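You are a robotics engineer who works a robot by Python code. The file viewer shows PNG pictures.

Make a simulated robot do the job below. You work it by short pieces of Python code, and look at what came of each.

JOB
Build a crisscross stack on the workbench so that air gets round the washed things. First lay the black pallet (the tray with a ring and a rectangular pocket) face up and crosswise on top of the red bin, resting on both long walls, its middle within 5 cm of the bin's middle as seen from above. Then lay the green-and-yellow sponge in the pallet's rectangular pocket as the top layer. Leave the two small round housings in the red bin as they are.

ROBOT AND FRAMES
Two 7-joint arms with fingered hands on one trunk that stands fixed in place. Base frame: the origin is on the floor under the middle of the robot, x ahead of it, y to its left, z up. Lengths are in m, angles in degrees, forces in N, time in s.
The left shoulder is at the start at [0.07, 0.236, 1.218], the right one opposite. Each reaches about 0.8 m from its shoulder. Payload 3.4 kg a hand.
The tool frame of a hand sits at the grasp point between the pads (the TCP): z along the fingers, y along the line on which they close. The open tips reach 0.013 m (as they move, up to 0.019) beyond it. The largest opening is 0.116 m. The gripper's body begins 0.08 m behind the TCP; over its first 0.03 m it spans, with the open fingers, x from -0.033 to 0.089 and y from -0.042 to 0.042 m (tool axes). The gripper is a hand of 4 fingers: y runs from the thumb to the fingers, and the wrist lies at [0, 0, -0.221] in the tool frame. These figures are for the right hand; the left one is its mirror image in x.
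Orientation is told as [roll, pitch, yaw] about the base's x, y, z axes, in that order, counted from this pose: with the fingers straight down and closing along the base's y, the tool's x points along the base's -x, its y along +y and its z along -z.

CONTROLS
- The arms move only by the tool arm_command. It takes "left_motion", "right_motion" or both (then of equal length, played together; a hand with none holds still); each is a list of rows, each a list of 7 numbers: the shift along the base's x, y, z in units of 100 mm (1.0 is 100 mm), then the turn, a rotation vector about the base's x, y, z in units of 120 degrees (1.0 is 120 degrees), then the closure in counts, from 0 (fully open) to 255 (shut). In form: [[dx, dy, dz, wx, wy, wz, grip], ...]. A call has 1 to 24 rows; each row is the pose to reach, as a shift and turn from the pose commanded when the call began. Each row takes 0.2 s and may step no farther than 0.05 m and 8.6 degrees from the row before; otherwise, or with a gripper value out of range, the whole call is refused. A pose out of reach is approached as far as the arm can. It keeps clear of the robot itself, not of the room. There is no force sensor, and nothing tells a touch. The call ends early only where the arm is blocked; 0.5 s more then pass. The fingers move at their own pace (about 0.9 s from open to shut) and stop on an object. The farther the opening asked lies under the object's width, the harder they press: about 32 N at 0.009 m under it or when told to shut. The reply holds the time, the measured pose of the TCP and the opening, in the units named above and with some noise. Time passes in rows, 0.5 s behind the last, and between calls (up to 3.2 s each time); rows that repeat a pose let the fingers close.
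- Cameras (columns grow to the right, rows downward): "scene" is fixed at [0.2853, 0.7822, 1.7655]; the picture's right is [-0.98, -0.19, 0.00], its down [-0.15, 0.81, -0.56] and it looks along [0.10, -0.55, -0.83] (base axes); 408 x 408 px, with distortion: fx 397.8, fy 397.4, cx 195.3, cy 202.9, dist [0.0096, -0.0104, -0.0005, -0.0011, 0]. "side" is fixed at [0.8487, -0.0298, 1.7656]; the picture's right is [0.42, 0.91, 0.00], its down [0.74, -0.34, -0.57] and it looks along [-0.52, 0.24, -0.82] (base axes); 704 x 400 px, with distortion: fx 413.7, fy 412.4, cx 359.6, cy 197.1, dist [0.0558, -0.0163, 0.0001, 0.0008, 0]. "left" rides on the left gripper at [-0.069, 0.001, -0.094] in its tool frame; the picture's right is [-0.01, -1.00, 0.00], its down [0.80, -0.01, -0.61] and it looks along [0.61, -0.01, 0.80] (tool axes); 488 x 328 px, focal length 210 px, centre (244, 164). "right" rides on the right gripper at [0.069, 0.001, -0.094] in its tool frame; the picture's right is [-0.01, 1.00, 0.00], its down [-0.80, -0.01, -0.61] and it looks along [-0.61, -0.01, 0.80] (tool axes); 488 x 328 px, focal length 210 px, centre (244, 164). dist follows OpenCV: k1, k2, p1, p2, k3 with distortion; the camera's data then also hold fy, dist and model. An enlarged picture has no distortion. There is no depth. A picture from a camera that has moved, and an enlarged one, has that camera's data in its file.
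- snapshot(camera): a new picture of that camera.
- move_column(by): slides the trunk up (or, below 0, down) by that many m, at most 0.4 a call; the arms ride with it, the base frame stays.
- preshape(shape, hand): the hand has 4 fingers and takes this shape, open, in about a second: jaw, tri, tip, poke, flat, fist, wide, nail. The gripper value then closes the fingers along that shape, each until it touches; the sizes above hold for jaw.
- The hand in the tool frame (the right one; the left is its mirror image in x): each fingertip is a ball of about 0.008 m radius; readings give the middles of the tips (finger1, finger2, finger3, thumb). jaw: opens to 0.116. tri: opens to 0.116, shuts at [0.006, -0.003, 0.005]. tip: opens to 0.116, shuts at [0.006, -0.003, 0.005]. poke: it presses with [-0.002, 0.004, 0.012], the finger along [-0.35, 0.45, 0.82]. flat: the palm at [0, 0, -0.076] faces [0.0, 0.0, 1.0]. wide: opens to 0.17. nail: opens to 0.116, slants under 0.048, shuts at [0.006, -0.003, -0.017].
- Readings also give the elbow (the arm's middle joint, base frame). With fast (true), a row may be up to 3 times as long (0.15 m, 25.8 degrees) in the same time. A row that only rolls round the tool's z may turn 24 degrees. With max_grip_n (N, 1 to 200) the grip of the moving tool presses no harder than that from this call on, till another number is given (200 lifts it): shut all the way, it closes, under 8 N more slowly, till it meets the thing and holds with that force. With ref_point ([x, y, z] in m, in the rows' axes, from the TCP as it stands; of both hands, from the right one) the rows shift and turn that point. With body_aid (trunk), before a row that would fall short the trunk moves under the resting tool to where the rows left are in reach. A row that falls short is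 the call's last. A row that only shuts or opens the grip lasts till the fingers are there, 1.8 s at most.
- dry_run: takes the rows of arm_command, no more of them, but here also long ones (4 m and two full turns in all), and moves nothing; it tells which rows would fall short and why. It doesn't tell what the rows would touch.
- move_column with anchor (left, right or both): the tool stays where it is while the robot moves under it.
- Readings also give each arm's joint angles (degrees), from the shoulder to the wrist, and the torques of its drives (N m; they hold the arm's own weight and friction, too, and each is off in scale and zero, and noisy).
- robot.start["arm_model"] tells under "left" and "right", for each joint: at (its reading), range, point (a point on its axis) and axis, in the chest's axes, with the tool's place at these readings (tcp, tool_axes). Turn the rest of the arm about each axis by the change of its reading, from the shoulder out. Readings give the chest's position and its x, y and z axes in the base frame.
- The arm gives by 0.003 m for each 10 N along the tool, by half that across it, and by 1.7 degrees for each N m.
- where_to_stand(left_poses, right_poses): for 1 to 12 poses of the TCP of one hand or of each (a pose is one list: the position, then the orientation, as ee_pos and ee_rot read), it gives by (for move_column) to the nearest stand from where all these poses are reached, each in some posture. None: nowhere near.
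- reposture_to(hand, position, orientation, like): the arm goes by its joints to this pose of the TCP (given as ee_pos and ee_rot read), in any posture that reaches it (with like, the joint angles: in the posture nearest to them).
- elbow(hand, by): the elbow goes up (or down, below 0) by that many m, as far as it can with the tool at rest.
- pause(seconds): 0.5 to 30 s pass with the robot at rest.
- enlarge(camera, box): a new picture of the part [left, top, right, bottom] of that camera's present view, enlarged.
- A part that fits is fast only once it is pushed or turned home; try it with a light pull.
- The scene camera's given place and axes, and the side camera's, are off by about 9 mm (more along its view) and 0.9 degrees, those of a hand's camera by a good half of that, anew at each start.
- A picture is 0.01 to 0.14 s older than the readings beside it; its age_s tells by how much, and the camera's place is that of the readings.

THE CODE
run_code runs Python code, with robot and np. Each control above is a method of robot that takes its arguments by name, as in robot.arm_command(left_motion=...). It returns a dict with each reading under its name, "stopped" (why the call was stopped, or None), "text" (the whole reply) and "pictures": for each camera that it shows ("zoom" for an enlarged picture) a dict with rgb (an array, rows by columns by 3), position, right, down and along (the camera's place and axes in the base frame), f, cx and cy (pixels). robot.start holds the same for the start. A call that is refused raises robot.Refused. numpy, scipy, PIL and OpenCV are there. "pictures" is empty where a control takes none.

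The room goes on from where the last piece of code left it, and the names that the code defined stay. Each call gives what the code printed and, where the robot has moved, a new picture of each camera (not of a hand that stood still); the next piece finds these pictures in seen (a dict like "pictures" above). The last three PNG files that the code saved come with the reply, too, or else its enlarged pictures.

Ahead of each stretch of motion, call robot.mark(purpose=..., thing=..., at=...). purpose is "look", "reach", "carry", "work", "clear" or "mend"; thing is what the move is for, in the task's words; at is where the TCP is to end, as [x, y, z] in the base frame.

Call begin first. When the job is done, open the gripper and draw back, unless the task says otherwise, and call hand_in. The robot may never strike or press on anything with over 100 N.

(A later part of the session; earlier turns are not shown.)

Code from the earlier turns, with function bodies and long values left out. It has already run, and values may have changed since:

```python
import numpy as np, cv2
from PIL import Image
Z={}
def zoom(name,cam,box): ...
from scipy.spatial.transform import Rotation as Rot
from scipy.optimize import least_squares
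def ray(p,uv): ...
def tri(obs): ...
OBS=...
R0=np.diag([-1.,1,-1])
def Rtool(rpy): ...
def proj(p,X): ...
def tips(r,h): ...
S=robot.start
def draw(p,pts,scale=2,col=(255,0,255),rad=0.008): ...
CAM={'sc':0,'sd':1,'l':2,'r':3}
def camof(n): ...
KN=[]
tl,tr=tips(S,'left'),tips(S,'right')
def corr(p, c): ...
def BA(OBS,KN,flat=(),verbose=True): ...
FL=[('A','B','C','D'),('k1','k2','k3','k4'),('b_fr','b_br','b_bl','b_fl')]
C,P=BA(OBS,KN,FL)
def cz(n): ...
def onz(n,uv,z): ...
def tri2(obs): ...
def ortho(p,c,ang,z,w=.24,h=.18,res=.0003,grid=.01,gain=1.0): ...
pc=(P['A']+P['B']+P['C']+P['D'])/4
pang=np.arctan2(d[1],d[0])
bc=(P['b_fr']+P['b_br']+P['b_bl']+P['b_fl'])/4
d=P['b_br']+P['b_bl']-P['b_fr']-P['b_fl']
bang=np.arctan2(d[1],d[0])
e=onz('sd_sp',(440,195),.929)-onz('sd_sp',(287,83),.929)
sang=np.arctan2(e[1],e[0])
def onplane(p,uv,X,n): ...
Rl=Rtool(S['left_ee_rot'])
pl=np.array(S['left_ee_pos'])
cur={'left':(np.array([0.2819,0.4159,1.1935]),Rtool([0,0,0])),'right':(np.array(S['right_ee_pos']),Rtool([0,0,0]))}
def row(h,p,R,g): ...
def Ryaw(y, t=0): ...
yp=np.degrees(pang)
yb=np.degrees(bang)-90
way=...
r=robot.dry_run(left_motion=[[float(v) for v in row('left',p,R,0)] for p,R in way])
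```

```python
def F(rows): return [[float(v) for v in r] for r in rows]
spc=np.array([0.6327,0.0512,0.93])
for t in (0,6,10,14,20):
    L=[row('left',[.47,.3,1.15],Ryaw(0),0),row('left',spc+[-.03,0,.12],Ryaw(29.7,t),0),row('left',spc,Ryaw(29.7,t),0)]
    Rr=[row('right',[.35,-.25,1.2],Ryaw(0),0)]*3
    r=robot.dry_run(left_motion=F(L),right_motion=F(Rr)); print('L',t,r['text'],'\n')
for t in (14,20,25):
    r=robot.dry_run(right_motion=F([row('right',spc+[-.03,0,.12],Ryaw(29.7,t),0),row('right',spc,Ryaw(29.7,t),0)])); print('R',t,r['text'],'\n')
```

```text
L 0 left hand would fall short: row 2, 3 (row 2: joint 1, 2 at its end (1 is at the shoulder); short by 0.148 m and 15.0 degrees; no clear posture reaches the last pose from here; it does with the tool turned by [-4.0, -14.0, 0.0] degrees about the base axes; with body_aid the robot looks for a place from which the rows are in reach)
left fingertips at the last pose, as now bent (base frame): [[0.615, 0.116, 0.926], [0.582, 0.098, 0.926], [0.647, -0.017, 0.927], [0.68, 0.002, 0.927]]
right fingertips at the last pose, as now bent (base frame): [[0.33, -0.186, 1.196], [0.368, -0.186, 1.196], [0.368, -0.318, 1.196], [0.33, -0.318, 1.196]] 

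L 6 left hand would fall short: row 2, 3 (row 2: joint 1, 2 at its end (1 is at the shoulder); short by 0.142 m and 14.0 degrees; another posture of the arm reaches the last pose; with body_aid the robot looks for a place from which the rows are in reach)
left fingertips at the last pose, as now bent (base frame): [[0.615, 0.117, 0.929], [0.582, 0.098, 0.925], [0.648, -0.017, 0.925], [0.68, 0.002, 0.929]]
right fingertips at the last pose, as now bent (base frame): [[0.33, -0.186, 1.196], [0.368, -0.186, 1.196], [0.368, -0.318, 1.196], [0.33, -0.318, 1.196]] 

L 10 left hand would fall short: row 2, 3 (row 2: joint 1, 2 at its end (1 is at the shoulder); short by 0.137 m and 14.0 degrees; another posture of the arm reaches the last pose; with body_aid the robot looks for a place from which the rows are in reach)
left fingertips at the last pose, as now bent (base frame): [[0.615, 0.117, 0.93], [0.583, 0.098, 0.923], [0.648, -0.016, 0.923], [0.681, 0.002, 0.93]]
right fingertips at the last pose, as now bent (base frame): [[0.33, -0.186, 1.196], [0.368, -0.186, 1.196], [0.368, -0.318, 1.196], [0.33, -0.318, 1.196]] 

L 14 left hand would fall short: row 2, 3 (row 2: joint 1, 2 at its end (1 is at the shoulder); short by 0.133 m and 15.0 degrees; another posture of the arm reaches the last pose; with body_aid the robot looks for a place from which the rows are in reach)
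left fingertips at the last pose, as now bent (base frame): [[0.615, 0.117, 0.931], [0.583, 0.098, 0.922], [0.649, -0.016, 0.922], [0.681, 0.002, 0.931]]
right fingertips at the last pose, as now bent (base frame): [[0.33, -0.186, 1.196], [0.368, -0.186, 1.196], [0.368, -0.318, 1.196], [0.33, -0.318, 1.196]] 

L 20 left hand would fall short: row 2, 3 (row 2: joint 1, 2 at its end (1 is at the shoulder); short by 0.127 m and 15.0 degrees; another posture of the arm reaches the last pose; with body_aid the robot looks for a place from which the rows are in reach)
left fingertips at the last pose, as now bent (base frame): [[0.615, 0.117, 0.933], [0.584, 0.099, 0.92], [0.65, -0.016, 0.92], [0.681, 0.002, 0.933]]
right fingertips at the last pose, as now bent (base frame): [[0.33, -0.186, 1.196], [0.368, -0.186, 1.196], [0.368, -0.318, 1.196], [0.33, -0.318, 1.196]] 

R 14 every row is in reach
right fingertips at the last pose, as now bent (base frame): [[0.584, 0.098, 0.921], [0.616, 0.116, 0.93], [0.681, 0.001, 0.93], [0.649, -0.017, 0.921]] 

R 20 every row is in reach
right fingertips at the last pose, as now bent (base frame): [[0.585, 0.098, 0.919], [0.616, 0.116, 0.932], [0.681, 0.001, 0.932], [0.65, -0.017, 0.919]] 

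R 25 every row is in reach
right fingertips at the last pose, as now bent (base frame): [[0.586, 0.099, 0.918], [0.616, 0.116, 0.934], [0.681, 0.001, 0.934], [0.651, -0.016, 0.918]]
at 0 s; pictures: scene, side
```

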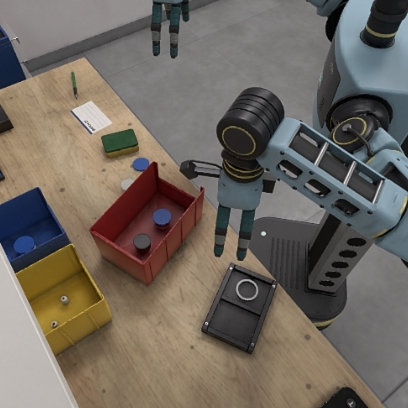

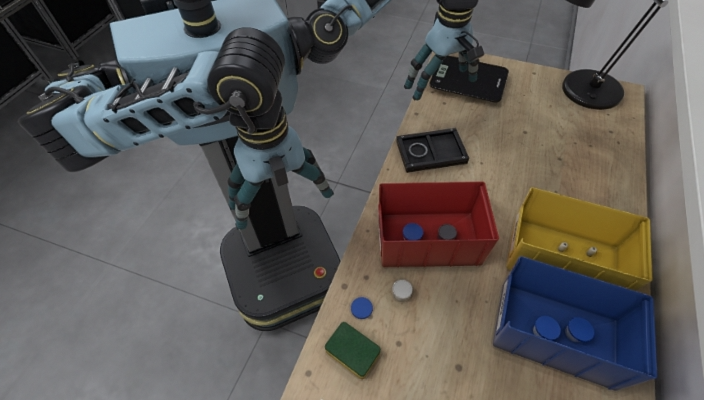

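```python
AM=S['arm_model']; CH=np.array(S['chest position']); CA=np.array(S['chest axes']).T
def fk(h,q,ch=None):
    m=AM[h]; ch=CH if ch is None else ch
    R=np.eye(3);t=np.zeros(3);pts=[]
    for i in range(7):
        p=np.array(m['point'][i]);a=np.array(m['axis'][i]);a=a/np.linalg.norm(a)
        pts.append(R@p+t)
        Ri=Rot.from_rotvec(a*np.radians(q[i]-m['at'][i])).as_matrix()
        t=t+R@(p-Ri@p);R=R@Ri
    return ch+CA@(R@np.array(m['tcp'])+t),CA@R@np.array(m['tool_axes']).T,ch+np.array(pts)@CA.T
def ik(h,p,R,q0,ez=None,w=1e-4):
    rg=np.array(AM[h]['range'])
    def res(q):
        pp,RR,pts=fk(h,q)
        r=np.r_[(pp-p),.2*Rot.from_matrix(RR@R.T).as_rotvec(),w*np.radians(q-q0)]
        if ez is not None: r=np.r_[r,.05*(pts[3,2]-ez)]
        return r
    s=least_squares(res,np.clip(q0,rg[:,0]+1.1,rg[:,1]-1.1),bounds=(rg[:,0]+1,rg[:,1]-1))
    return s.x,np.linalg.norm(s.fun[:6])
qL=np.array(S['left_joint angles']); print(fk('left',qL)[0],fk('left',qL)[2][3])
np.set_printoptions(precision=3,suppress=True,linewidth=150)
pk=bc+.039*np.array([np.cos(np.radians(yb)),np.sin(np.radians(yb)),0])
poses={'pre':([pc[0],pc[1],1.0],Ryaw(yp)),'grasp':([pc[0],pc[1],.92],Ryaw(yp)),'lift':([pc[0],pc[1],1.08],Ryaw(yp)),'over':([bc[0],bc[1],1.08],Ryaw(yb)),'set':([bc[0],bc[1],1.043],Ryaw(yb)),'sp_pre':(spc+[-.02,0,.1],Ryaw(29.7,10)),'sp':(spc,Ryaw(29.7,10)),'pocket':([pk[0],pk[1],1.06],Ryaw(66.7,10))}
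for k,(p,R) in poses.items():
    for ez in (1.1,1.16,1.22,1.28):
        q,e=ik('left',np.array(p),R,np.array([60,60,-80,100,-90,90,0.]),ez)
        print(k,ez,q.round(0),round(e,4),fk('left',q)[2][3])
```

```text
[0.2799 0.4132 1.1943] [0.003  0.4858 1.3102]
pre 1.1 [ 131.  131. -113.  133. -103.  114.  -10.] 0.0 [-0.043  0.459  1.104]
pre 1.16 [ 111.  127. -102.  133.  -96.  102.   -7.] 0.0 [-0.06   0.471  1.16 ]
pre 1.22 [ 89. 126. -89. 133. -89.  90.  -7.] 0.0 [-0.066  0.475  1.22 ]
pre 1.28 [ 67. 128. -75. 133. -82.  78.  -8.] 0.0 [-0.06   0.469  1.28 ]
grasp 1.1 [ 126.  135. -125.  131. -114.  100.  -13.] 0.0 [-0.063  0.446  1.1  ]
grasp 1.16 [ 108.  128. -116.  131. -106.   88.   -8.] 0.0 [-0.066  0.468  1.16 ]
grasp 1.22 [  86.  123. -103.  131.  -99.   76.   -6.] 0.0 [-0.055  0.48   1.22 ]
grasp 1.28 [ 60. 122. -86. 131. -92.  63.  -4.] 0.0 [-0.032  0.483  1.28 ]
lift 1.1 [112. 121. -87. 130. -84. 114.  -4.] 0.0003 [-0.038  0.485  1.175]
lift 1.16 [112. 121. -87. 130. -84. 114.  -4.] 0.0001 [-0.038  0.485  1.175]
lift 1.22 [ 92. 123. -74. 130. -79. 105.  -6.] 0.0 [-0.055  0.481  1.22 ]
lift 1.28 [ 71. 128. -61. 130. -72.  92.  -9.] 0.0 [-0.065  0.467  1.28 ]
over 1.1 [ 70.  59. -50.  99. -97. 114. -78.] 0.0003 [0.228 0.459 1.181]
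over 1.16 [ 71.  59. -50.  99. -97. 114. -78.] 0.0001 [0.228 0.459 1.181]
over 1.22 [ 88.  63. -73.  99. -88. 105. -77.] 0.0 [0.218 0.468 1.22 ]
over 1.28 [ 119.   63. -111.   99.  -77.   93.  -79.] 0.0 [0.206 0.467 1.28 ]
set 1.1 [  58.   56.  -40.  101. -104.  114.  -79.] 0.0002 [0.224 0.454 1.147]
set 1.16 [  62.   59.  -46.  101. -101.  111.  -79.] 0.0 [0.221 0.459 1.16 ]
set 1.22 [ 89.  65. -81. 101. -89.  98. -78.] 0.0 [0.211 0.472 1.22 ]
set 1.28 [ 120.   63. -119.  101.  -77.   86.  -79.] 0.0 [0.205 0.468 1.28 ]
sp_pre 1.1 [  69.  -10.  -29.   49. -163.  109.  -32.] 0.0002 [0.329 0.174 1.146]
sp_pre 1.16 [  73.   -5.  -43.   49. -146.  107.  -26.] 0.0 [0.337 0.194 1.16 ]
sp_pre 1.22 [  90.    4.  -82.   49. -105.   93.  -16.] 0.0 [0.346 0.226 1.22 ]
sp_pre 1.28 [ 106.    1. -117.   49.  -70.   78.  -17.] 0.0 [0.338 0.216 1.28 ]
sp 1.1 [  67.  -12.  -33.   32. -163.   91.  -33.] 0.0003 [0.324 0.163 1.137]
sp 1.16 [  75.   -6.  -66.   32. -128.   86.  -26.] 0.0 [0.335 0.183 1.16 ]
sp 1.22 [  95.   -9. -133.   32.  -58.   68.  -25.] 0.0 [0.338 0.173 1.22 ]
sp 1.28 [  98.  -12. -146.   33.  -44.   65.  -27.] 0.0004 [0.336 0.164 1.229]
pocket 1.1 [  71.   51.  -55.   97. -110.  114.   13.] 0.0003 [0.258 0.433 1.172]
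pocket 1.16 [  71.   51.  -55.   97. -110.  114.   13.] 0.0 [0.258 0.433 1.172]
pocket 1.22 [ 89.  55. -78.  97. -99. 104.  16.] 0.0 [0.25  0.445 1.22 ]
pocket 1.28 [ 113.   54. -109.   97.  -86.   91.   17.] 0.0 [0.241 0.443 1.28 ]
at 0 s; pictures: none, as the robot has not moved
```

```python
way=[poses[k] for k in ('pre','grasp','lift','over','set','over','sp_pre','sp','sp_pre','pocket')]
L=[row('left',p,R,0) for p,R in way]
Rr=[row('right',[.35,-.25,1.2],Ryaw(0),0)]*len(L)
print(robot.dry_run(left_motion=F(L),right_motion=F(Rr))['text'])
q1,e=ik('left',np.array([pc[0],pc[1],.99]),Ryaw(yp),np.array([89,126,-89,133,-89,90,-7.]),1.22)
for s in np.linspace(0,1,9):
    p,R,pts=fk('left',qL+(q1-qL)*s); print(p,Rot.from_matrix(R@R0.T).as_euler('xyz',degrees=True),pts[3])
```

```text
every row is in reach
left fingertips at the last pose, as now bent (base frame): [[0.453, 0.347, 1.06], [0.438, 0.313, 1.053], [0.559, 0.261, 1.053], [0.574, 0.295, 1.06]]
right fingertips at the last pose, as now bent (base frame): [[0.33, -0.186, 1.196], [0.368, -0.186, 1.196], [0.368, -0.318, 1.196], [0.33, -0.318, 1.196]]
[0.28  0.413 1.194] [ 0.003 -0.071 -0.071] [0.003 0.486 1.31 ]
[0.278 0.43  1.172] [ 1.208 -0.134 11.009] [-0.007  0.485  1.304]
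[0.274 0.446 1.149] [ 2.08  -0.47  21.665] [-0.017  0.485  1.296]
[0.268 0.459 1.124] [ 2.562 -0.918 31.871] [-0.027  0.484  1.286]
[0.261 0.468 1.098] [ 2.645 -1.324 41.612] [-0.036  0.483  1.275]
[0.255 0.474 1.072] [ 2.361 -1.545 50.877] [-0.045  0.481  1.263]
[0.248 0.476 1.045] [ 1.768 -1.46  59.657] [-0.053  0.479  1.25 ]
[0.243 0.473 1.017] [ 0.949 -0.97  67.944] [-0.06   0.477  1.235]
[0.239 0.464 0.99 ] [ 0.     0.    75.729] [-0.066  0.475  1.22 ]
at 0 s; pictures: scene, side
```

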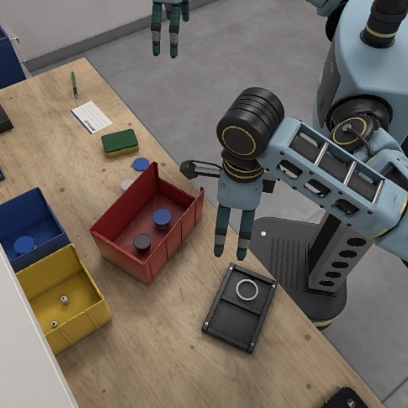

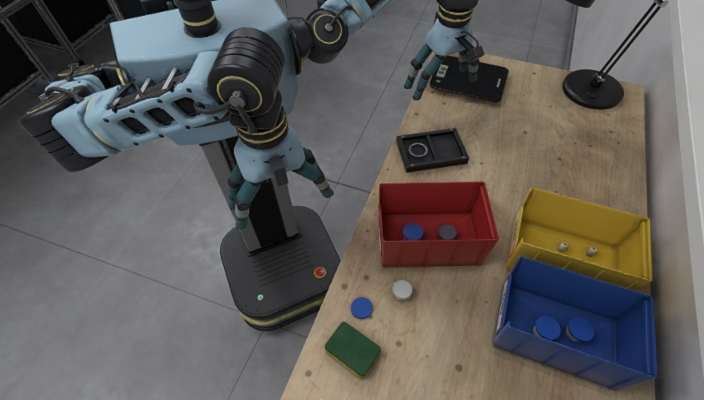

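```python
from scipy.interpolate import PchipInterpolator
def path(h,way,n=None,ds=.04,da=8.,ease=True):
    """way: list of (p,R,grip); one flowing path through them"""
    p0,Rr=cur[h]
    K=[np.r_[0,0,0,0,0,0,grip[h]]]+[np.r_[np.array(p)-p0,Rot.from_matrix(R@Rr.T).as_rotvec(degrees=True),g] for p,R,g in way]
    K=np.array(K,float); D=np.diff(K,axis=0)
    c=np.maximum(np.maximum(np.linalg.norm(D[:,:3],axis=1)/ds,np.linalg.norm(D[:,3:6],axis=1)/da),.3)
    T=np.r_[0,np.cumsum(c)]; f=PchipInterpolator(T,K)
    for m in ([n] if n else range(max(1,int(np.ceil(T[-1]))),40)):
        s=np.arange(0,m+1)/m
        if ease and m>3:
            v=np.minimum(1,np.minimum(np.arange(m)+1.2,m-np.arange(m))/2.2); s=np.r_[0,np.cumsum(v)]/v.sum()
        Y=f(s*T[-1]); dd=np.diff(Y,axis=0)
        if np.linalg.norm(dd[:,:3],axis=1).max()<=min(.049,ds*1.2) and np.linalg.norm(dd[:,3:6],axis=1).max()<=8.5: break
    return [[*map(float,y[:3]*10),*map(float,y[3:6]/120),int(round(y[6]))] for y in Y[1:]]
grip={'left':0,'right':0}
def commit(h,rows):
    p0,Rr=cur[h]; l=rows[-1]
    cur[h]=(p0+np.array(l[:3])/10,Rot.from_rotvec(np.array(l[3:6])*120,degrees=True).as_matrix()@Rr); grip[h]=l[6]
def go(left=None,right=None,**kw):
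    global last
    a={}
    if left: a['left_motion']=left
    if right: a['right_motion']=right
    last=robot.arm_command(**a,**kw)
    if left: commit('left',left)
    if right: commit('right',right)
    print(last['text']); print('stopped',last['stopped'],'aim',cur['left'][0],Rot.from_matrix(cur['left'][1]@R0.T).as_euler('xyz',degrees=True))
    return last
np.set_printoptions(precision=4)
pre=[float(pc[0]),float(pc[1]),.985]
robot.mark(purpose='reach',thing='black pallet',at=[pre[0],pre[1],.92])
r=robot.preshape(shape='wide',hand='left'); print(r['left_fingertips'],r['left_opening'],r['left_ee_pos'])
rows=path('left',[(pre,Ryaw(yp),35)]); print(len(rows))
go(left=rows)
```

```text
[[-0.0192, 0.0931, -0.0124], [0.0186, 0.0928, -0.0125], [0.0196, -0.094, -0.0117], [-0.0193, -0.0945, -0.0135]] 0.1684 [0.2814, 0.4157, 1.1938]
11
clock: 4.3
left_ee_pos: [0.2375, 0.4626, 0.9859]
left_ee_rot: [0.1, 0.0, 75.5]
left_opening: 0.1471
left_shape: wide
left_fingertips: [[-0.0188, 0.0815, -0.0045], [0.018, 0.0803, -0.0051], [0.0196, -0.0818, -0.005], [-0.0188, -0.0821, -0.0045]]
left_joint angles: [42.5, 133.0, -64.5, 134.1, -75.3, 60.5, -10.0]
left_joint torques: [1.37, 4.79, 5.64, -0.67, 0.05, 0.05, -0.04]
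left_elbow: [-0.0353, 0.455, 1.3532]
right_ee_pos: [0.4749, 0.0136, 1.2588]
right_ee_rot: [-0.1, 0.2, -0.1]
right_opening: 0.1161
right_shape: jaw
right_fingertips: [[0.0192, 0.0657, 0.0052], [-0.0186, 0.0665, 0.0052], [-0.0188, -0.066, 0.0052], [0.0185, -0.0662, 0.0049]]
right_joint angles: [116.1, 0.5, -77.0, 54.1, 105.0, -115.2, -30.0]
right_joint torques: [11.3, 1.57, 4.93, -0.71, -0.04, -0.06, -0.04]
right_elbow: [0.3133, -0.2118, 1.3459]
left joints allow a turn about the tool's z of: [160.0, -190.0]
trunk travel left (down, up): [-0.725, 0.215]
chest position: [0.0031, 0.0026, 1.2193]
chest axes: [[1.0, 0.0, -0.0018], [0.0, 1.0, -0.0016], [0.0018, 0.0016, 1.0]]
stopped None aim [0.2387 0.4643 0.985 ] [ 0.      0.     75.7288]
at 4 s; pictures: scene, left, side
```

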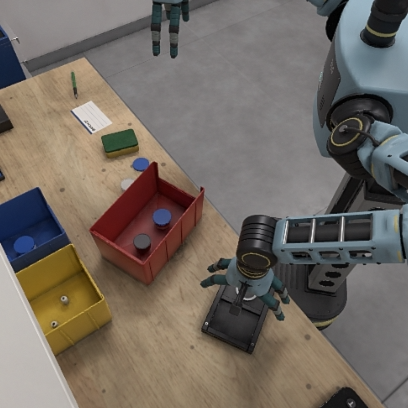

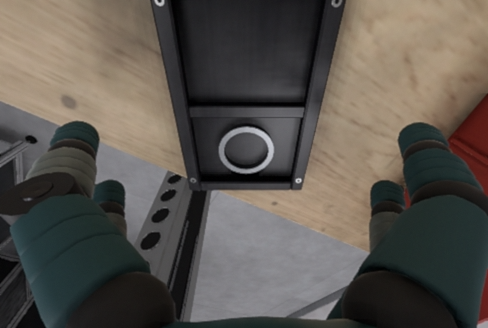

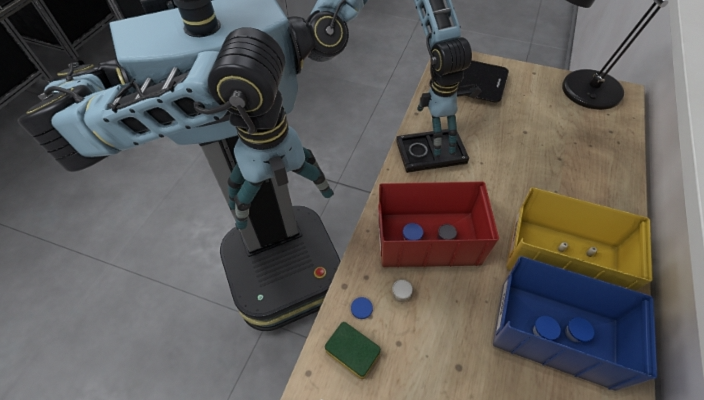

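```python
Z['l_pre']=seen['left']
zoom('l_pre2','left',[140,0,360,200]); zoom('sd_pre','side',[385,70,495,180])
for k in 'ABCD': print(k,proj(cz('l_pre2'),P[k]),proj(cz('l_pre'),P[k]))
Image.fromarray(draw(cz('l_pre2'),[P[k] for k in 'ABCD'],rad=.002,scale=3)).save('t1.png')
Image.fromarray(draw(cz('sd_pre'),tips(last,'left'))).save('t2.png')
Image.fromarray(ortho(cz('l_pre'),pc,pang,.925,.21,.15,gain=1.6)).save('t3.png')
```

```text
l_pre2 {'position': array([0.2542, 0.5299, 1.0815]), 'right': array([ 0.9704, -0.2417, -0.0021]), 'down': array([-0.191 , -0.7722,  0.606 ]), 'along': array([-0.1481, -0.5876, -0.7955]), 'f': 344.1, 'cx': 234.2, 'cy': 269.0, 'age_s': 0.044, 'rgb': (328, 488, 3)}
sd_pre {'position': array([ 0.8487, -0.0298,  1.7656]), 'right': array([0.4208, 0.9072, 0.    ]), 'down': array([ 0.7428, -0.3446, -0.574 ]), 'along': array([-0.5207,  0.2415, -0.8189]), 'f': 1495.6, 'cx': 63.1, 'cy': 458.5, 'age_s': 0.02, 'rgb': (397, 704, 3)}
A [[322.6792 299.2603]] [[297.9463 182.4499]]
B [[149.6118 298.2117]] [[192.426  181.8106]]
C [[93.8169  5.249 ]] [[158.4075   3.1893]]
D [[385.1612   6.8206]] [[336.042    4.1475]]
at 4 s; pictures: t1.png, t2.png, t3.png
```

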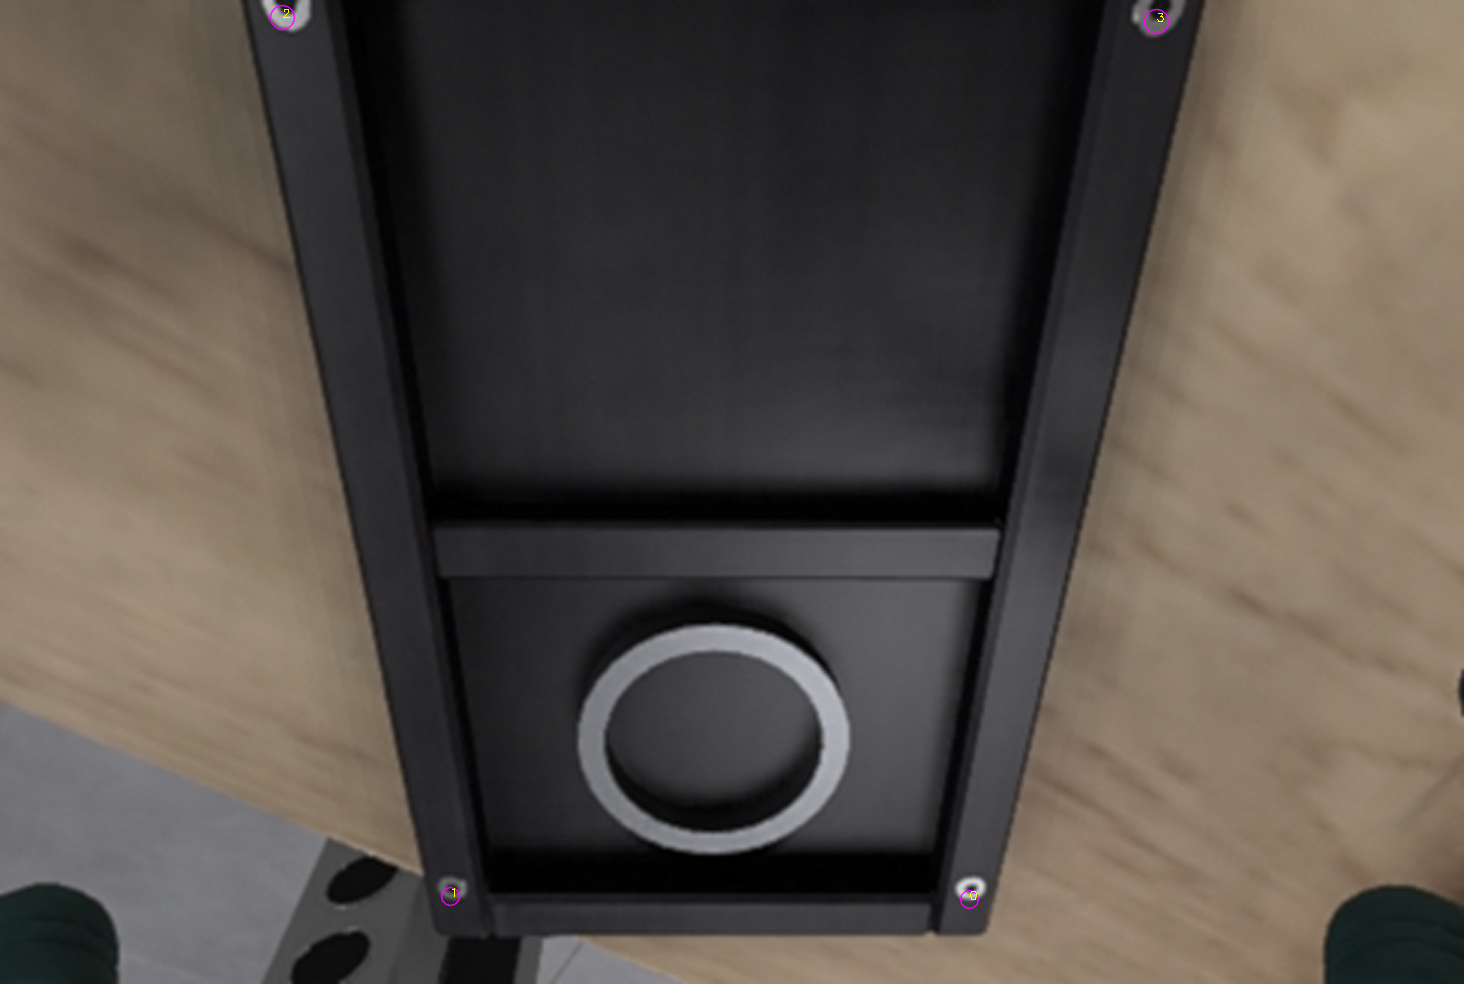

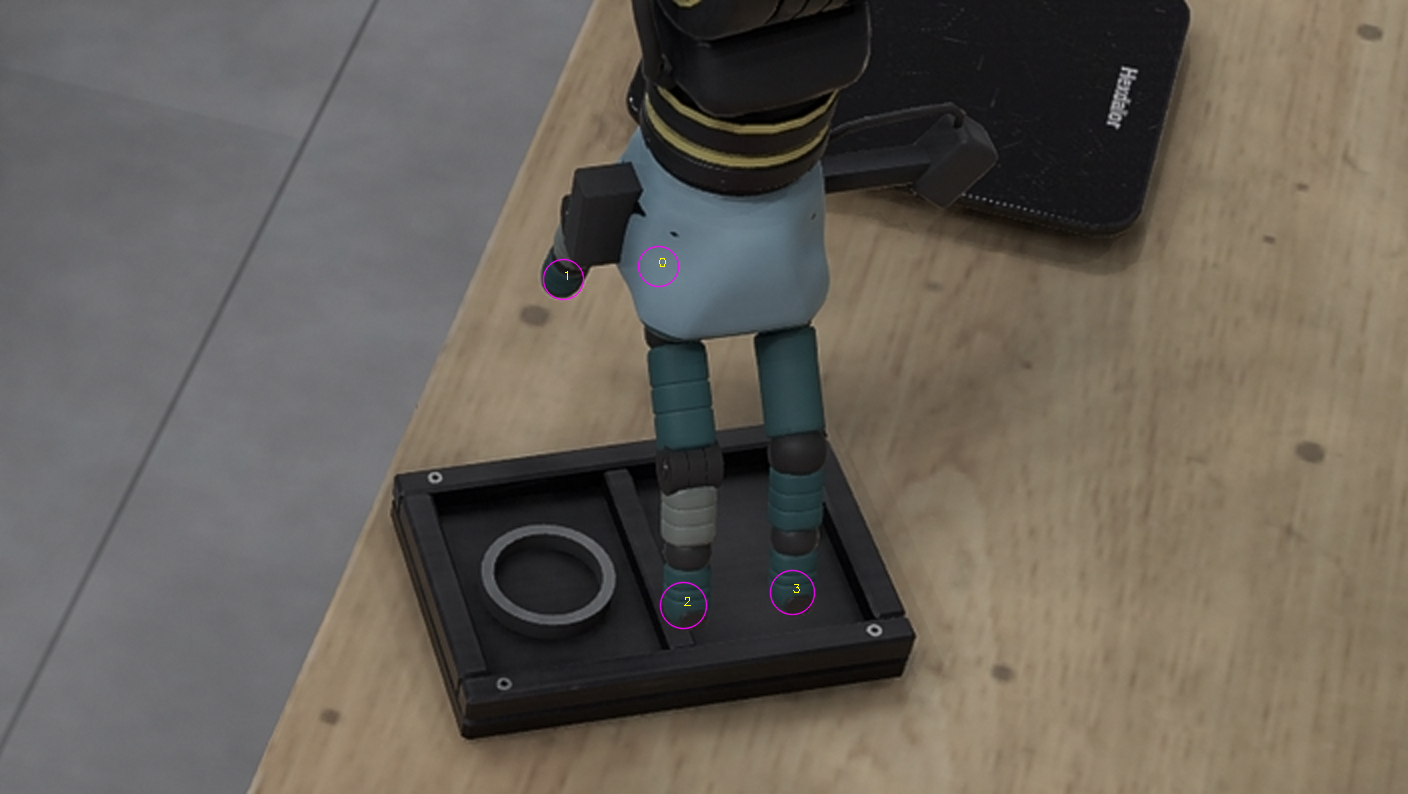

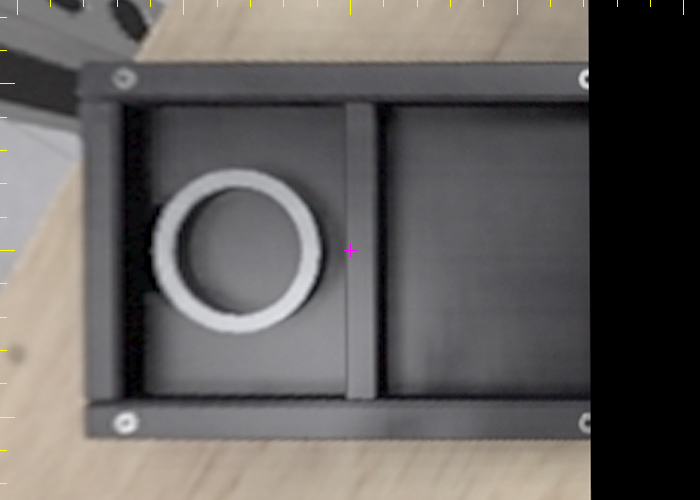

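```python
gp=np.array([pc[0]+.001,pc[1]+.002,.918])
way=[(gp,Ryaw(yp))]+[poses[k] for k in ('lift','over','set','over','sp_pre','sp','sp_pre','pocket')]
L=[row('left',p,R,0) for p,R in way]
print(robot.dry_run(left_motion=F(L),right_motion=F([row('right',[.35,-.25,1.2],Ryaw(0),0)]*len(L)))['text'])
robot.mark(purpose='reach',thing='black pallet',at=[float(v) for v in gp])
rows=path('left',[(gp,Ryaw(yp),45)],n=4)
rows+=[rows[-1][:6]+[255]]
go(left=rows,max_grip_n=30)
zoom('sd_g','side',[385,90,495,190]); zoom('sc_g','scene',[185,245,305,365])
```

```text
every row is in reach
left fingertips at the last pose, as now bent (base frame): [[0.437, 0.352, 1.07], [0.424, 0.317, 1.063], [0.573, 0.253, 1.063], [0.588, 0.287, 1.07]]
right fingertips at the last pose, as now bent (base frame): [[0.33, -0.186, 1.196], [0.368, -0.186, 1.196], [0.368, -0.318, 1.196], [0.33, -0.318, 1.196]]
clock: 7.2
left_ee_pos: [0.2382, 0.4639, 0.9213]
left_ee_rot: [0.2, 0.0, 75.5]
left_opening: 0.1131
left_shape: wide
left_fingertips: [[-0.0187, 0.065, 0.0051], [0.0193, 0.0655, 0.0051], [0.0189, -0.0644, 0.0049], [-0.0196, -0.0626, 0.0051]]
left_joint angles: [36.3, 124.8, -71.1, 131.4, -86.0, 51.0, -4.1]
left_joint torques: [0.84, 4.66, 3.93, -0.02, 0.03, 0.07, 0.03]
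left_elbow: [0.0027, 0.4756, 1.3312]
right_ee_pos: [0.4749, 0.0133, 1.2587]
right_ee_rot: [-0.1, 0.2, -0.1]
right_opening: 0.1161
right_shape: jaw
right_fingertips: [[0.0192, 0.0657, 0.0052], [-0.0186, 0.0665, 0.0052], [-0.0188, -0.066, 0.0052], [0.0185, -0.0662, 0.0049]]
right_joint angles: [116.1, 0.5, -77.0, 54.1, 105.0, -115.2, -29.9]
right_joint torques: [11.5, 0.95, 5.02, -0.71, -0.04, -0.06, -0.03]
right_elbow: [0.3133, -0.2118, 1.3459]
left joints allow a turn about the tool's z of: [160.0, -210.0]
trunk travel left (down, up): [-0.725, 0.215]
chest position: [0.0032, 0.0022, 1.2193]
chest axes: [[1.0, 0.0, -0.0018], [0.0, 1.0, -0.0013], [0.0018, 0.0013, 1.0]]
stopped None aim [0.2397 0.4663 0.918 ] [ 0.      0.     75.7288]
sd_g {'position': array([ 0.8487, -0.0298,  1.7656]), 'right': array([0.4208, 0.9072, 0.    ]), 'down': array([ 0.7428, -0.3446, -0.574 ]), 'along': array([-0.5207,  0.2415, -0.8189]), 'f': 1642.3, 'cx': 34.8, 'cy': 424.9, 'age_s': 0.024, 'rgb': (397, 704, 3)}
sc_g {'position': array([0.2853, 0.7822, 1.7655]), 'right': array([-0.9826, -0.186 ,  0.    ]), 'down': array([-0.1541,  0.8142, -0.5598]), 'along': array([ 0.1041, -0.55  , -0.8286]), 'f': 1352.0, 'cx': 35.0, 'cy': -143.2, 'age_s': 0.044, 'rgb': (408, 408, 3)}
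at 7 s; pictures: scene, left, side, sd_g.png, sc_g.png
```

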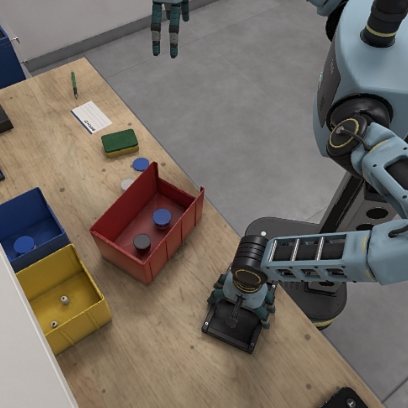

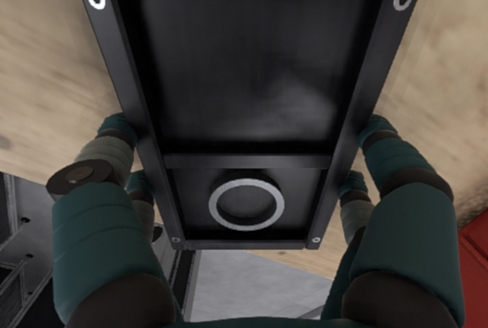

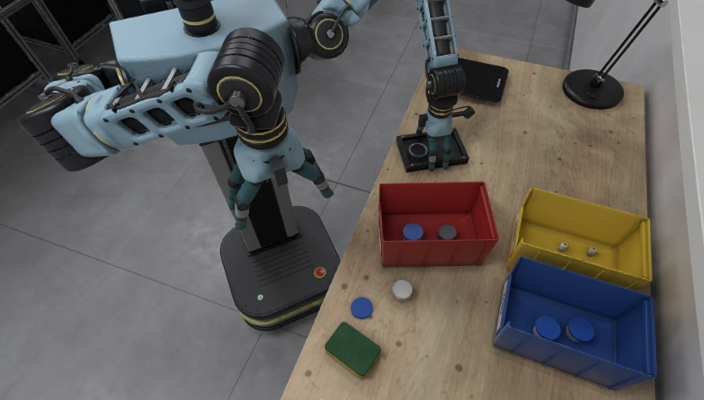

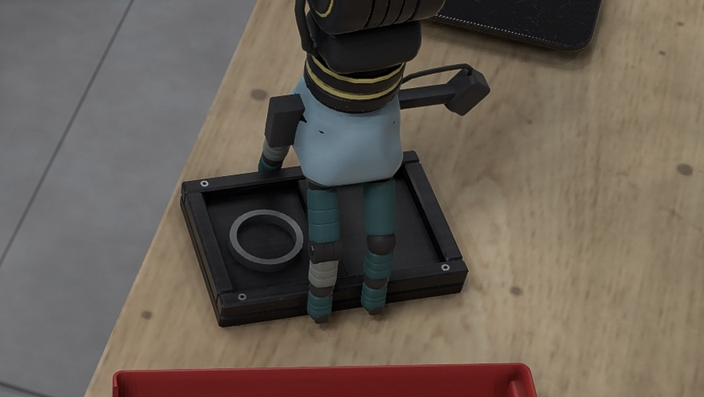

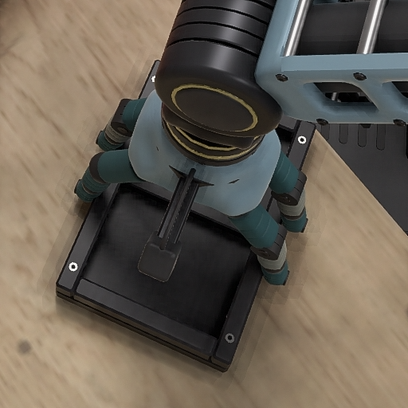

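```python
Z['l_g']=seen['left']; r_g=last
robot.mark(purpose='carry',thing='black pallet',at=[float(bc[0]),float(bc[1]),1.044])
rows=[F([row('left',gp+[0,0,dz],Ryaw(yp),255)])[0][:6]+[255] for dz in (.008,.02,.035)]
go(left=rows)
Z['l_lift']=seen['left']
zoom('sd_lift','side',[385,85,495,185])
Image.fromarray(np.hstack([Z['l_g']['rgb'],Z['l_lift']['rgb']])).save('t1.png')
```

```text
clock: 8.4
left_ee_pos: [0.2382, 0.4649, 0.9545]
left_ee_rot: [0.1, 0.0, 75.5]
left_opening: 0.1131
left_shape: wide
left_fingertips: [[-0.0187, 0.065, 0.0051], [0.0193, 0.0655, 0.0051], [0.0189, -0.0644, 0.0049], [-0.0196, -0.0626, 0.0051]]
left_joint angles: [38.9, 129.6, -67.6, 133.2, -80.0, 55.2, -7.6]
left_joint torques: [2.75, 5.52, 6.22, -0.73, 0.04, 0.05, -0.05]
left_elbow: [-0.0189, 0.4668, 1.3458]
right_ee_pos: [0.4752, 0.0141, 1.2588]
right_ee_rot: [-0.2, 0.2, -0.1]
right_opening: 0.1161
right_shape: jaw
right_fingertips: [[0.0192, 0.0657, 0.0052], [-0.0186, 0.0665, 0.0052], [-0.0188, -0.066, 0.0052], [0.0185, -0.0662, 0.0049]]
right_joint angles: [116.1, 0.6, -77.0, 54.1, 105.0, -115.2, -29.9]
right_joint torques: [11.31, 1.65, 4.94, -0.4, -0.03, -0.05, -0.01]
right_elbow: [0.3133, -0.2118, 1.3459]
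left joints allow a turn about the tool's z of: [160.0, -200.0]
trunk travel left (down, up): [-0.725, 0.215]
chest position: [0.0029, 0.0022, 1.2194]
chest axes: [[1.0, 0.0, -0.0021], [0.0, 1.0, -0.0022], [0.0021, 0.0022, 1.0]]
stopped None aim [0.2397 0.4663 0.953 ] [ 0.      0.     75.7288]
sd_lift {'position': array([ 0.8487, -0.0298,  1.7656]), 'right': array([0.4208, 0.9072, 0.    ]), 'down': array([ 0.7428, -0.3446, -0.574 ]), 'along': array([-0.5207,  0.2415, -0.8189]), 'f': 1643.7, 'cx': 34.5, 'cy': 444.8, 'age_s': 0.025, 'rgb': (397, 704, 3)}
at 8 s; pictures: scene, left, side, sd_lift.png, t1.png
```

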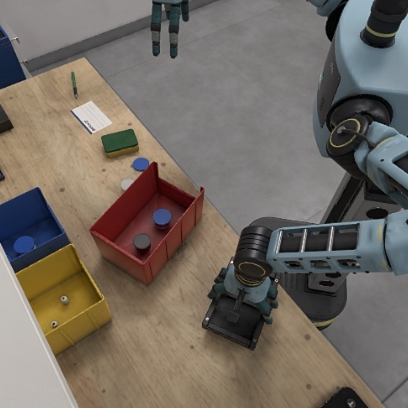

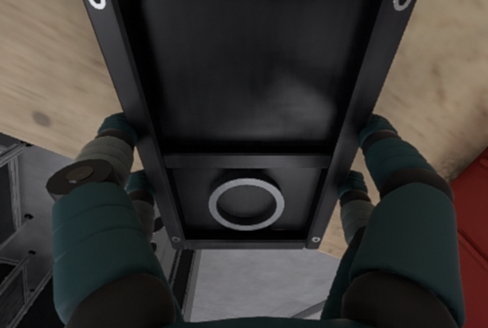

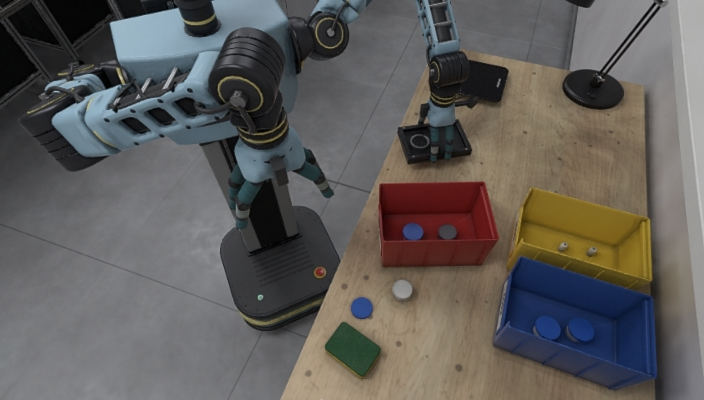

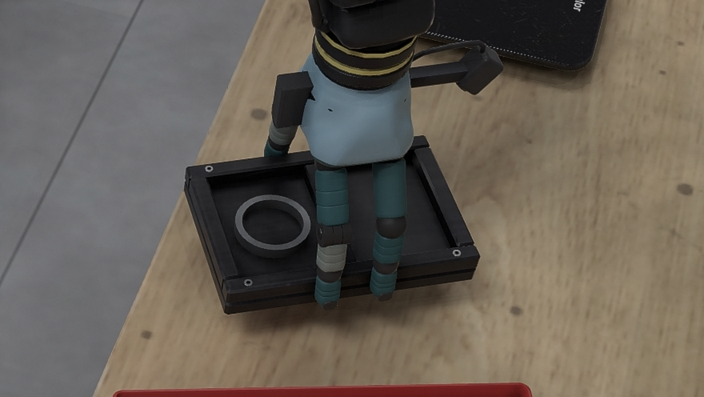

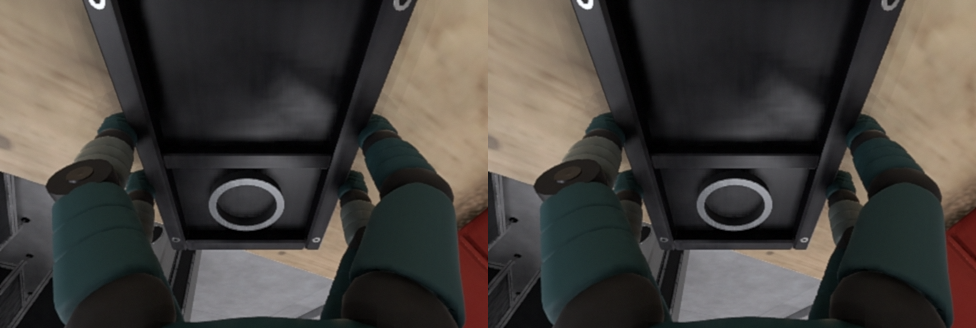

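```python
way=[([.268,.448,1.055],Ryaw(52),255),([.37,.383,1.085],Ryaw(12),255),([bc[0],bc[1],1.058],Ryaw(yb),255)]
rows=path('left',way); print(len(rows))
for r_ in rows: print(cur['left'][0]+np.array(r_[:3])/10, round(yp+r_[5]*120,1))
d=robot.dry_run(left_motion=rows); print(d['text'])
if 'every row is in reach' in d['text']:
    go(left=rows)
    Z['l_ov']=seen['left']
    zoom('sd_ov','side',[365,155,515,280]); zoom('sc_ov','scene',[80,150,215,285])
```

```text
13
[0.2433 0.4639 0.9785] 71.2
[0.2524 0.458  1.0212] 62.9
[0.264  0.4505 1.0503] 54.6
[0.2785 0.4413 1.0624] 46.2
[0.2977 0.429  1.0716] 37.9
[0.32   0.4147 1.0786] 29.6
[0.3439 0.3995 1.0832] 21.3
[0.3674 0.3846 1.085 ] 13.0
[0.3902 0.3704 1.0838] 4.6
[0.4137 0.3558 1.0795] -3.7
[0.4378 0.3409 1.0723] -12.0
[0.4603 0.3272 1.0633] -19.6
[0.4717 0.3202 1.058 ] -23.3
every row is in reach
left fingertips at the last pose, as now bent (base frame): [[0.513, 0.371, 1.055], [0.478, 0.386, 1.054], [0.427, 0.267, 1.055], [0.462, 0.253, 1.055]]
clock: 11.6
left_ee_pos: [0.4695, 0.3185, 1.0592]
left_ee_rot: [-0.2, 0.3, -23.3]
left_opening: 0.0002
left_shape: wide
left_fingertips: [[-0.0189, 0.0038, 0.0042], [0.0187, 0.0049, 0.0048], [0.019, -0.0043, 0.0044], [-0.0193, -0.0051, 0.0032]]
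left_joint angles: [70.6, 61.2, -54.6, 101.5, -95.7, 109.6, -76.8]
left_joint torques: [15.56, 1.84, 6.75, 1.02, 0.08, -0.04, -0.08]
left_elbow: [0.2196, 0.4663, 1.1818]
right_ee_pos: [0.4749, 0.0138, 1.259]
right_ee_rot: [-0.2, 0.2, -0.1]
right_opening: 0.1161
right_shape: jaw
right_fingertips: [[0.0192, 0.0657, 0.0052], [-0.0186, 0.0665, 0.0052], [-0.0188, -0.066, 0.0052], [0.0185, -0.0662, 0.0049]]
right_joint angles: [116.3, 0.4, -76.9, 54.1, 105.1, -115.3, -29.7]
right_joint torques: [11.63, 1.04, 4.89, -1.0, -0.04, -0.07, -0.07]
right_elbow: [0.3108, -0.2106, 1.3471]
left joints allow a turn about the tool's z of: [90.0, -250.0]
trunk travel left (down, up): [-0.725, 0.215]
chest position: [0.0037, 0.0016, 1.2175]
chest axes: [[1.0, 0.0, -0.0029], [0.0, 1.0, -0.0014], [0.0029, 0.0014, 1.0]]
stopped None aim [0.4717 0.3202 1.058 ] [  0.       0.     -23.3347]
sd_ov {'position': array([ 0.8487, -0.0298,  1.7656]), 'right': array([0.4208, 0.9072, 0.    ]), 'down': array([ 0.7428, -0.3446, -0.574 ]), 'along': array([-0.5207,  0.2415, -0.8189]), 'f': 1311.9, 'cx': 98.9, 'cy': 133.7, 'age_s': 0.03, 'rgb': (397, 704, 3)}
sc_ov {'position': array([0.2853, 0.7822, 1.7655]), 'right': array([-0.9826, -0.186 ,  0.    ]), 'down': array([-0.1541,  0.8142, -0.5598]), 'along': array([ 0.1041, -0.55  , -0.8286]), 'f': 1200.9, 'cx': 347.9, 'cy': 159.7, 'age_s': 0.017, 'rgb': (408, 408, 3)}
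at 12 s; pictures: scene, left, side, sd_ov.png, sc_ov.png
```

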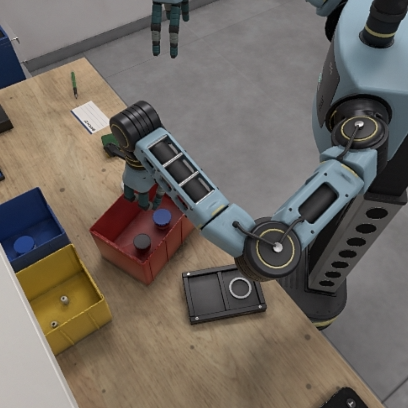

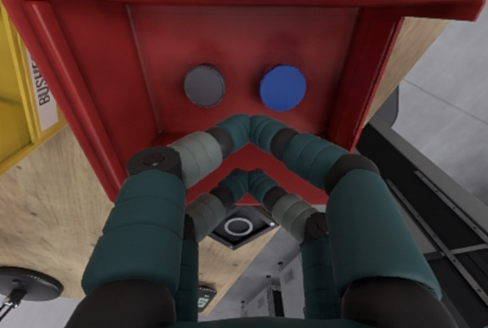

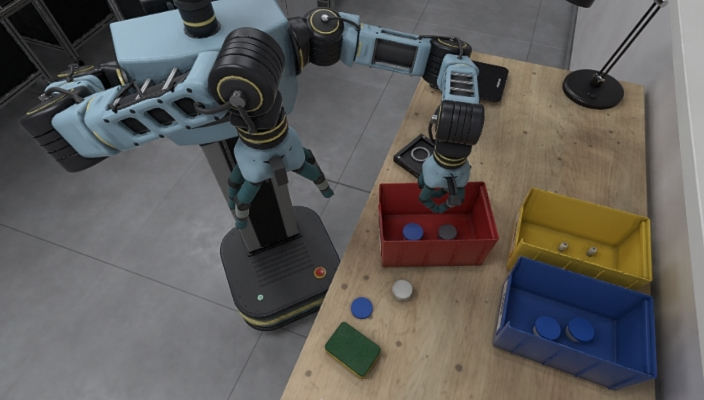

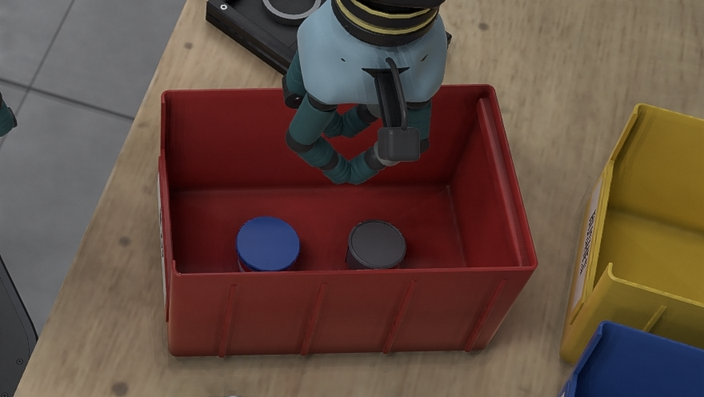

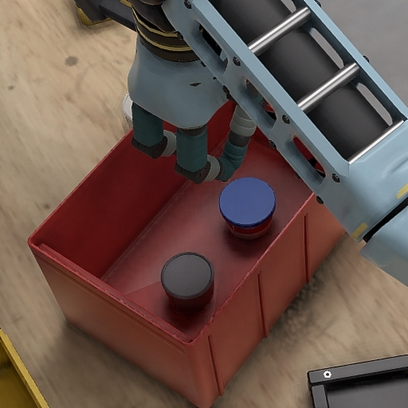

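```python
zoom('sc_p2','scene',[172,245,277,350]); zoom('sd_p2','side',[385,120,485,195]); zoom('l_p2','left',[195,185,295,260])
zoom('sc_bin2','scene',[80,155,215,290]); zoom('sd_bin2','side',[365,170,515,280])
def blend(a,b): 
    g=lambda p:cv2.cvtColor(p['rgb'],cv2.COLOR_RGB2GRAY)
    return np.clip(np.dstack([g(a),g(b),g(b)])*1.8,0,255).astype(np.uint8)
up=lambda im,s=2:cv2.resize(im,None,fx=s,fy=s,interpolation=cv2.INTER_CUBIC)
Image.fromarray(up(blend(Z['sd_bin'],Z['sd_bin2']))).save('t1.png')
Image.fromarray(up(Z['sc_p2']['rgb'])).save('t2.png')
Image.fromarray(up(Z['sd_p2']['rgb'])).save('t3.png')
```

```text
sc_p2 {'position': array([0.2853, 0.7822, 1.7655]), 'right': array([-0.9826, -0.186 ,  0.    ]), 'down': array([-0.1541,  0.8142, -0.5598]), 'along': array([ 0.1041, -0.55  , -0.8286]), 'f': 1544.0, 'cx': 90.6, 'cy': -163.5, 'age_s': 0.017, 'rgb': (408, 408, 3)}
sd_p2 {'position': array([ 0.8487, -0.0298,  1.7656]), 'right': array([0.4208, 0.9072, 0.    ]), 'down': array([ 0.7428, -0.3446, -0.574 ]), 'along': array([-0.5207,  0.2415, -0.8189]), 'f': 2188.0, 'cx': -44.9, 'cy': 407.9, 'age_s': 0.03, 'rgb': (397, 704, 3)}
l_p2 {'position': array([0.5333, 0.2937, 1.1539]), 'right': array([-0.3873, -0.9219,  0.0024]), 'down': array([-0.7299,  0.3082,  0.6101]), 'along': array([-0.5631,  0.2346, -0.7924]), 'f': 917.7, 'cx': 239.6, 'cy': -91.8, 'age_s': 0.021, 'rgb': (328, 488, 3)}
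sc_bin2 {'position': array([0.2853, 0.7822, 1.7655]), 'right': array([-0.9826, -0.186 ,  0.    ]), 'down': array([-0.1541,  0.8142, -0.5598]), 'along': array([ 0.1041, -0.55  , -0.8286]), 'f': 1201.7, 'cx': 348.0, 'cy': 144.6, 'age_s': 0.017, 'rgb': (408, 408, 3)}
sd_bin2 {'position': array([ 0.8487, -0.0298,  1.7656]), 'right': array([0.4208, 0.9072, 0.    ]), 'down': array([ 0.7428, -0.3446, -0.574 ]), 'along': array([-0.5207,  0.2415, -0.8189]), 'f': 1490.1, 'cx': 64.8, 'cy': 97.9, 'age_s': 0.03, 'rgb': (397, 704, 3)}
at 12 s; pictures: t1.png, t2.png, t3.png
```

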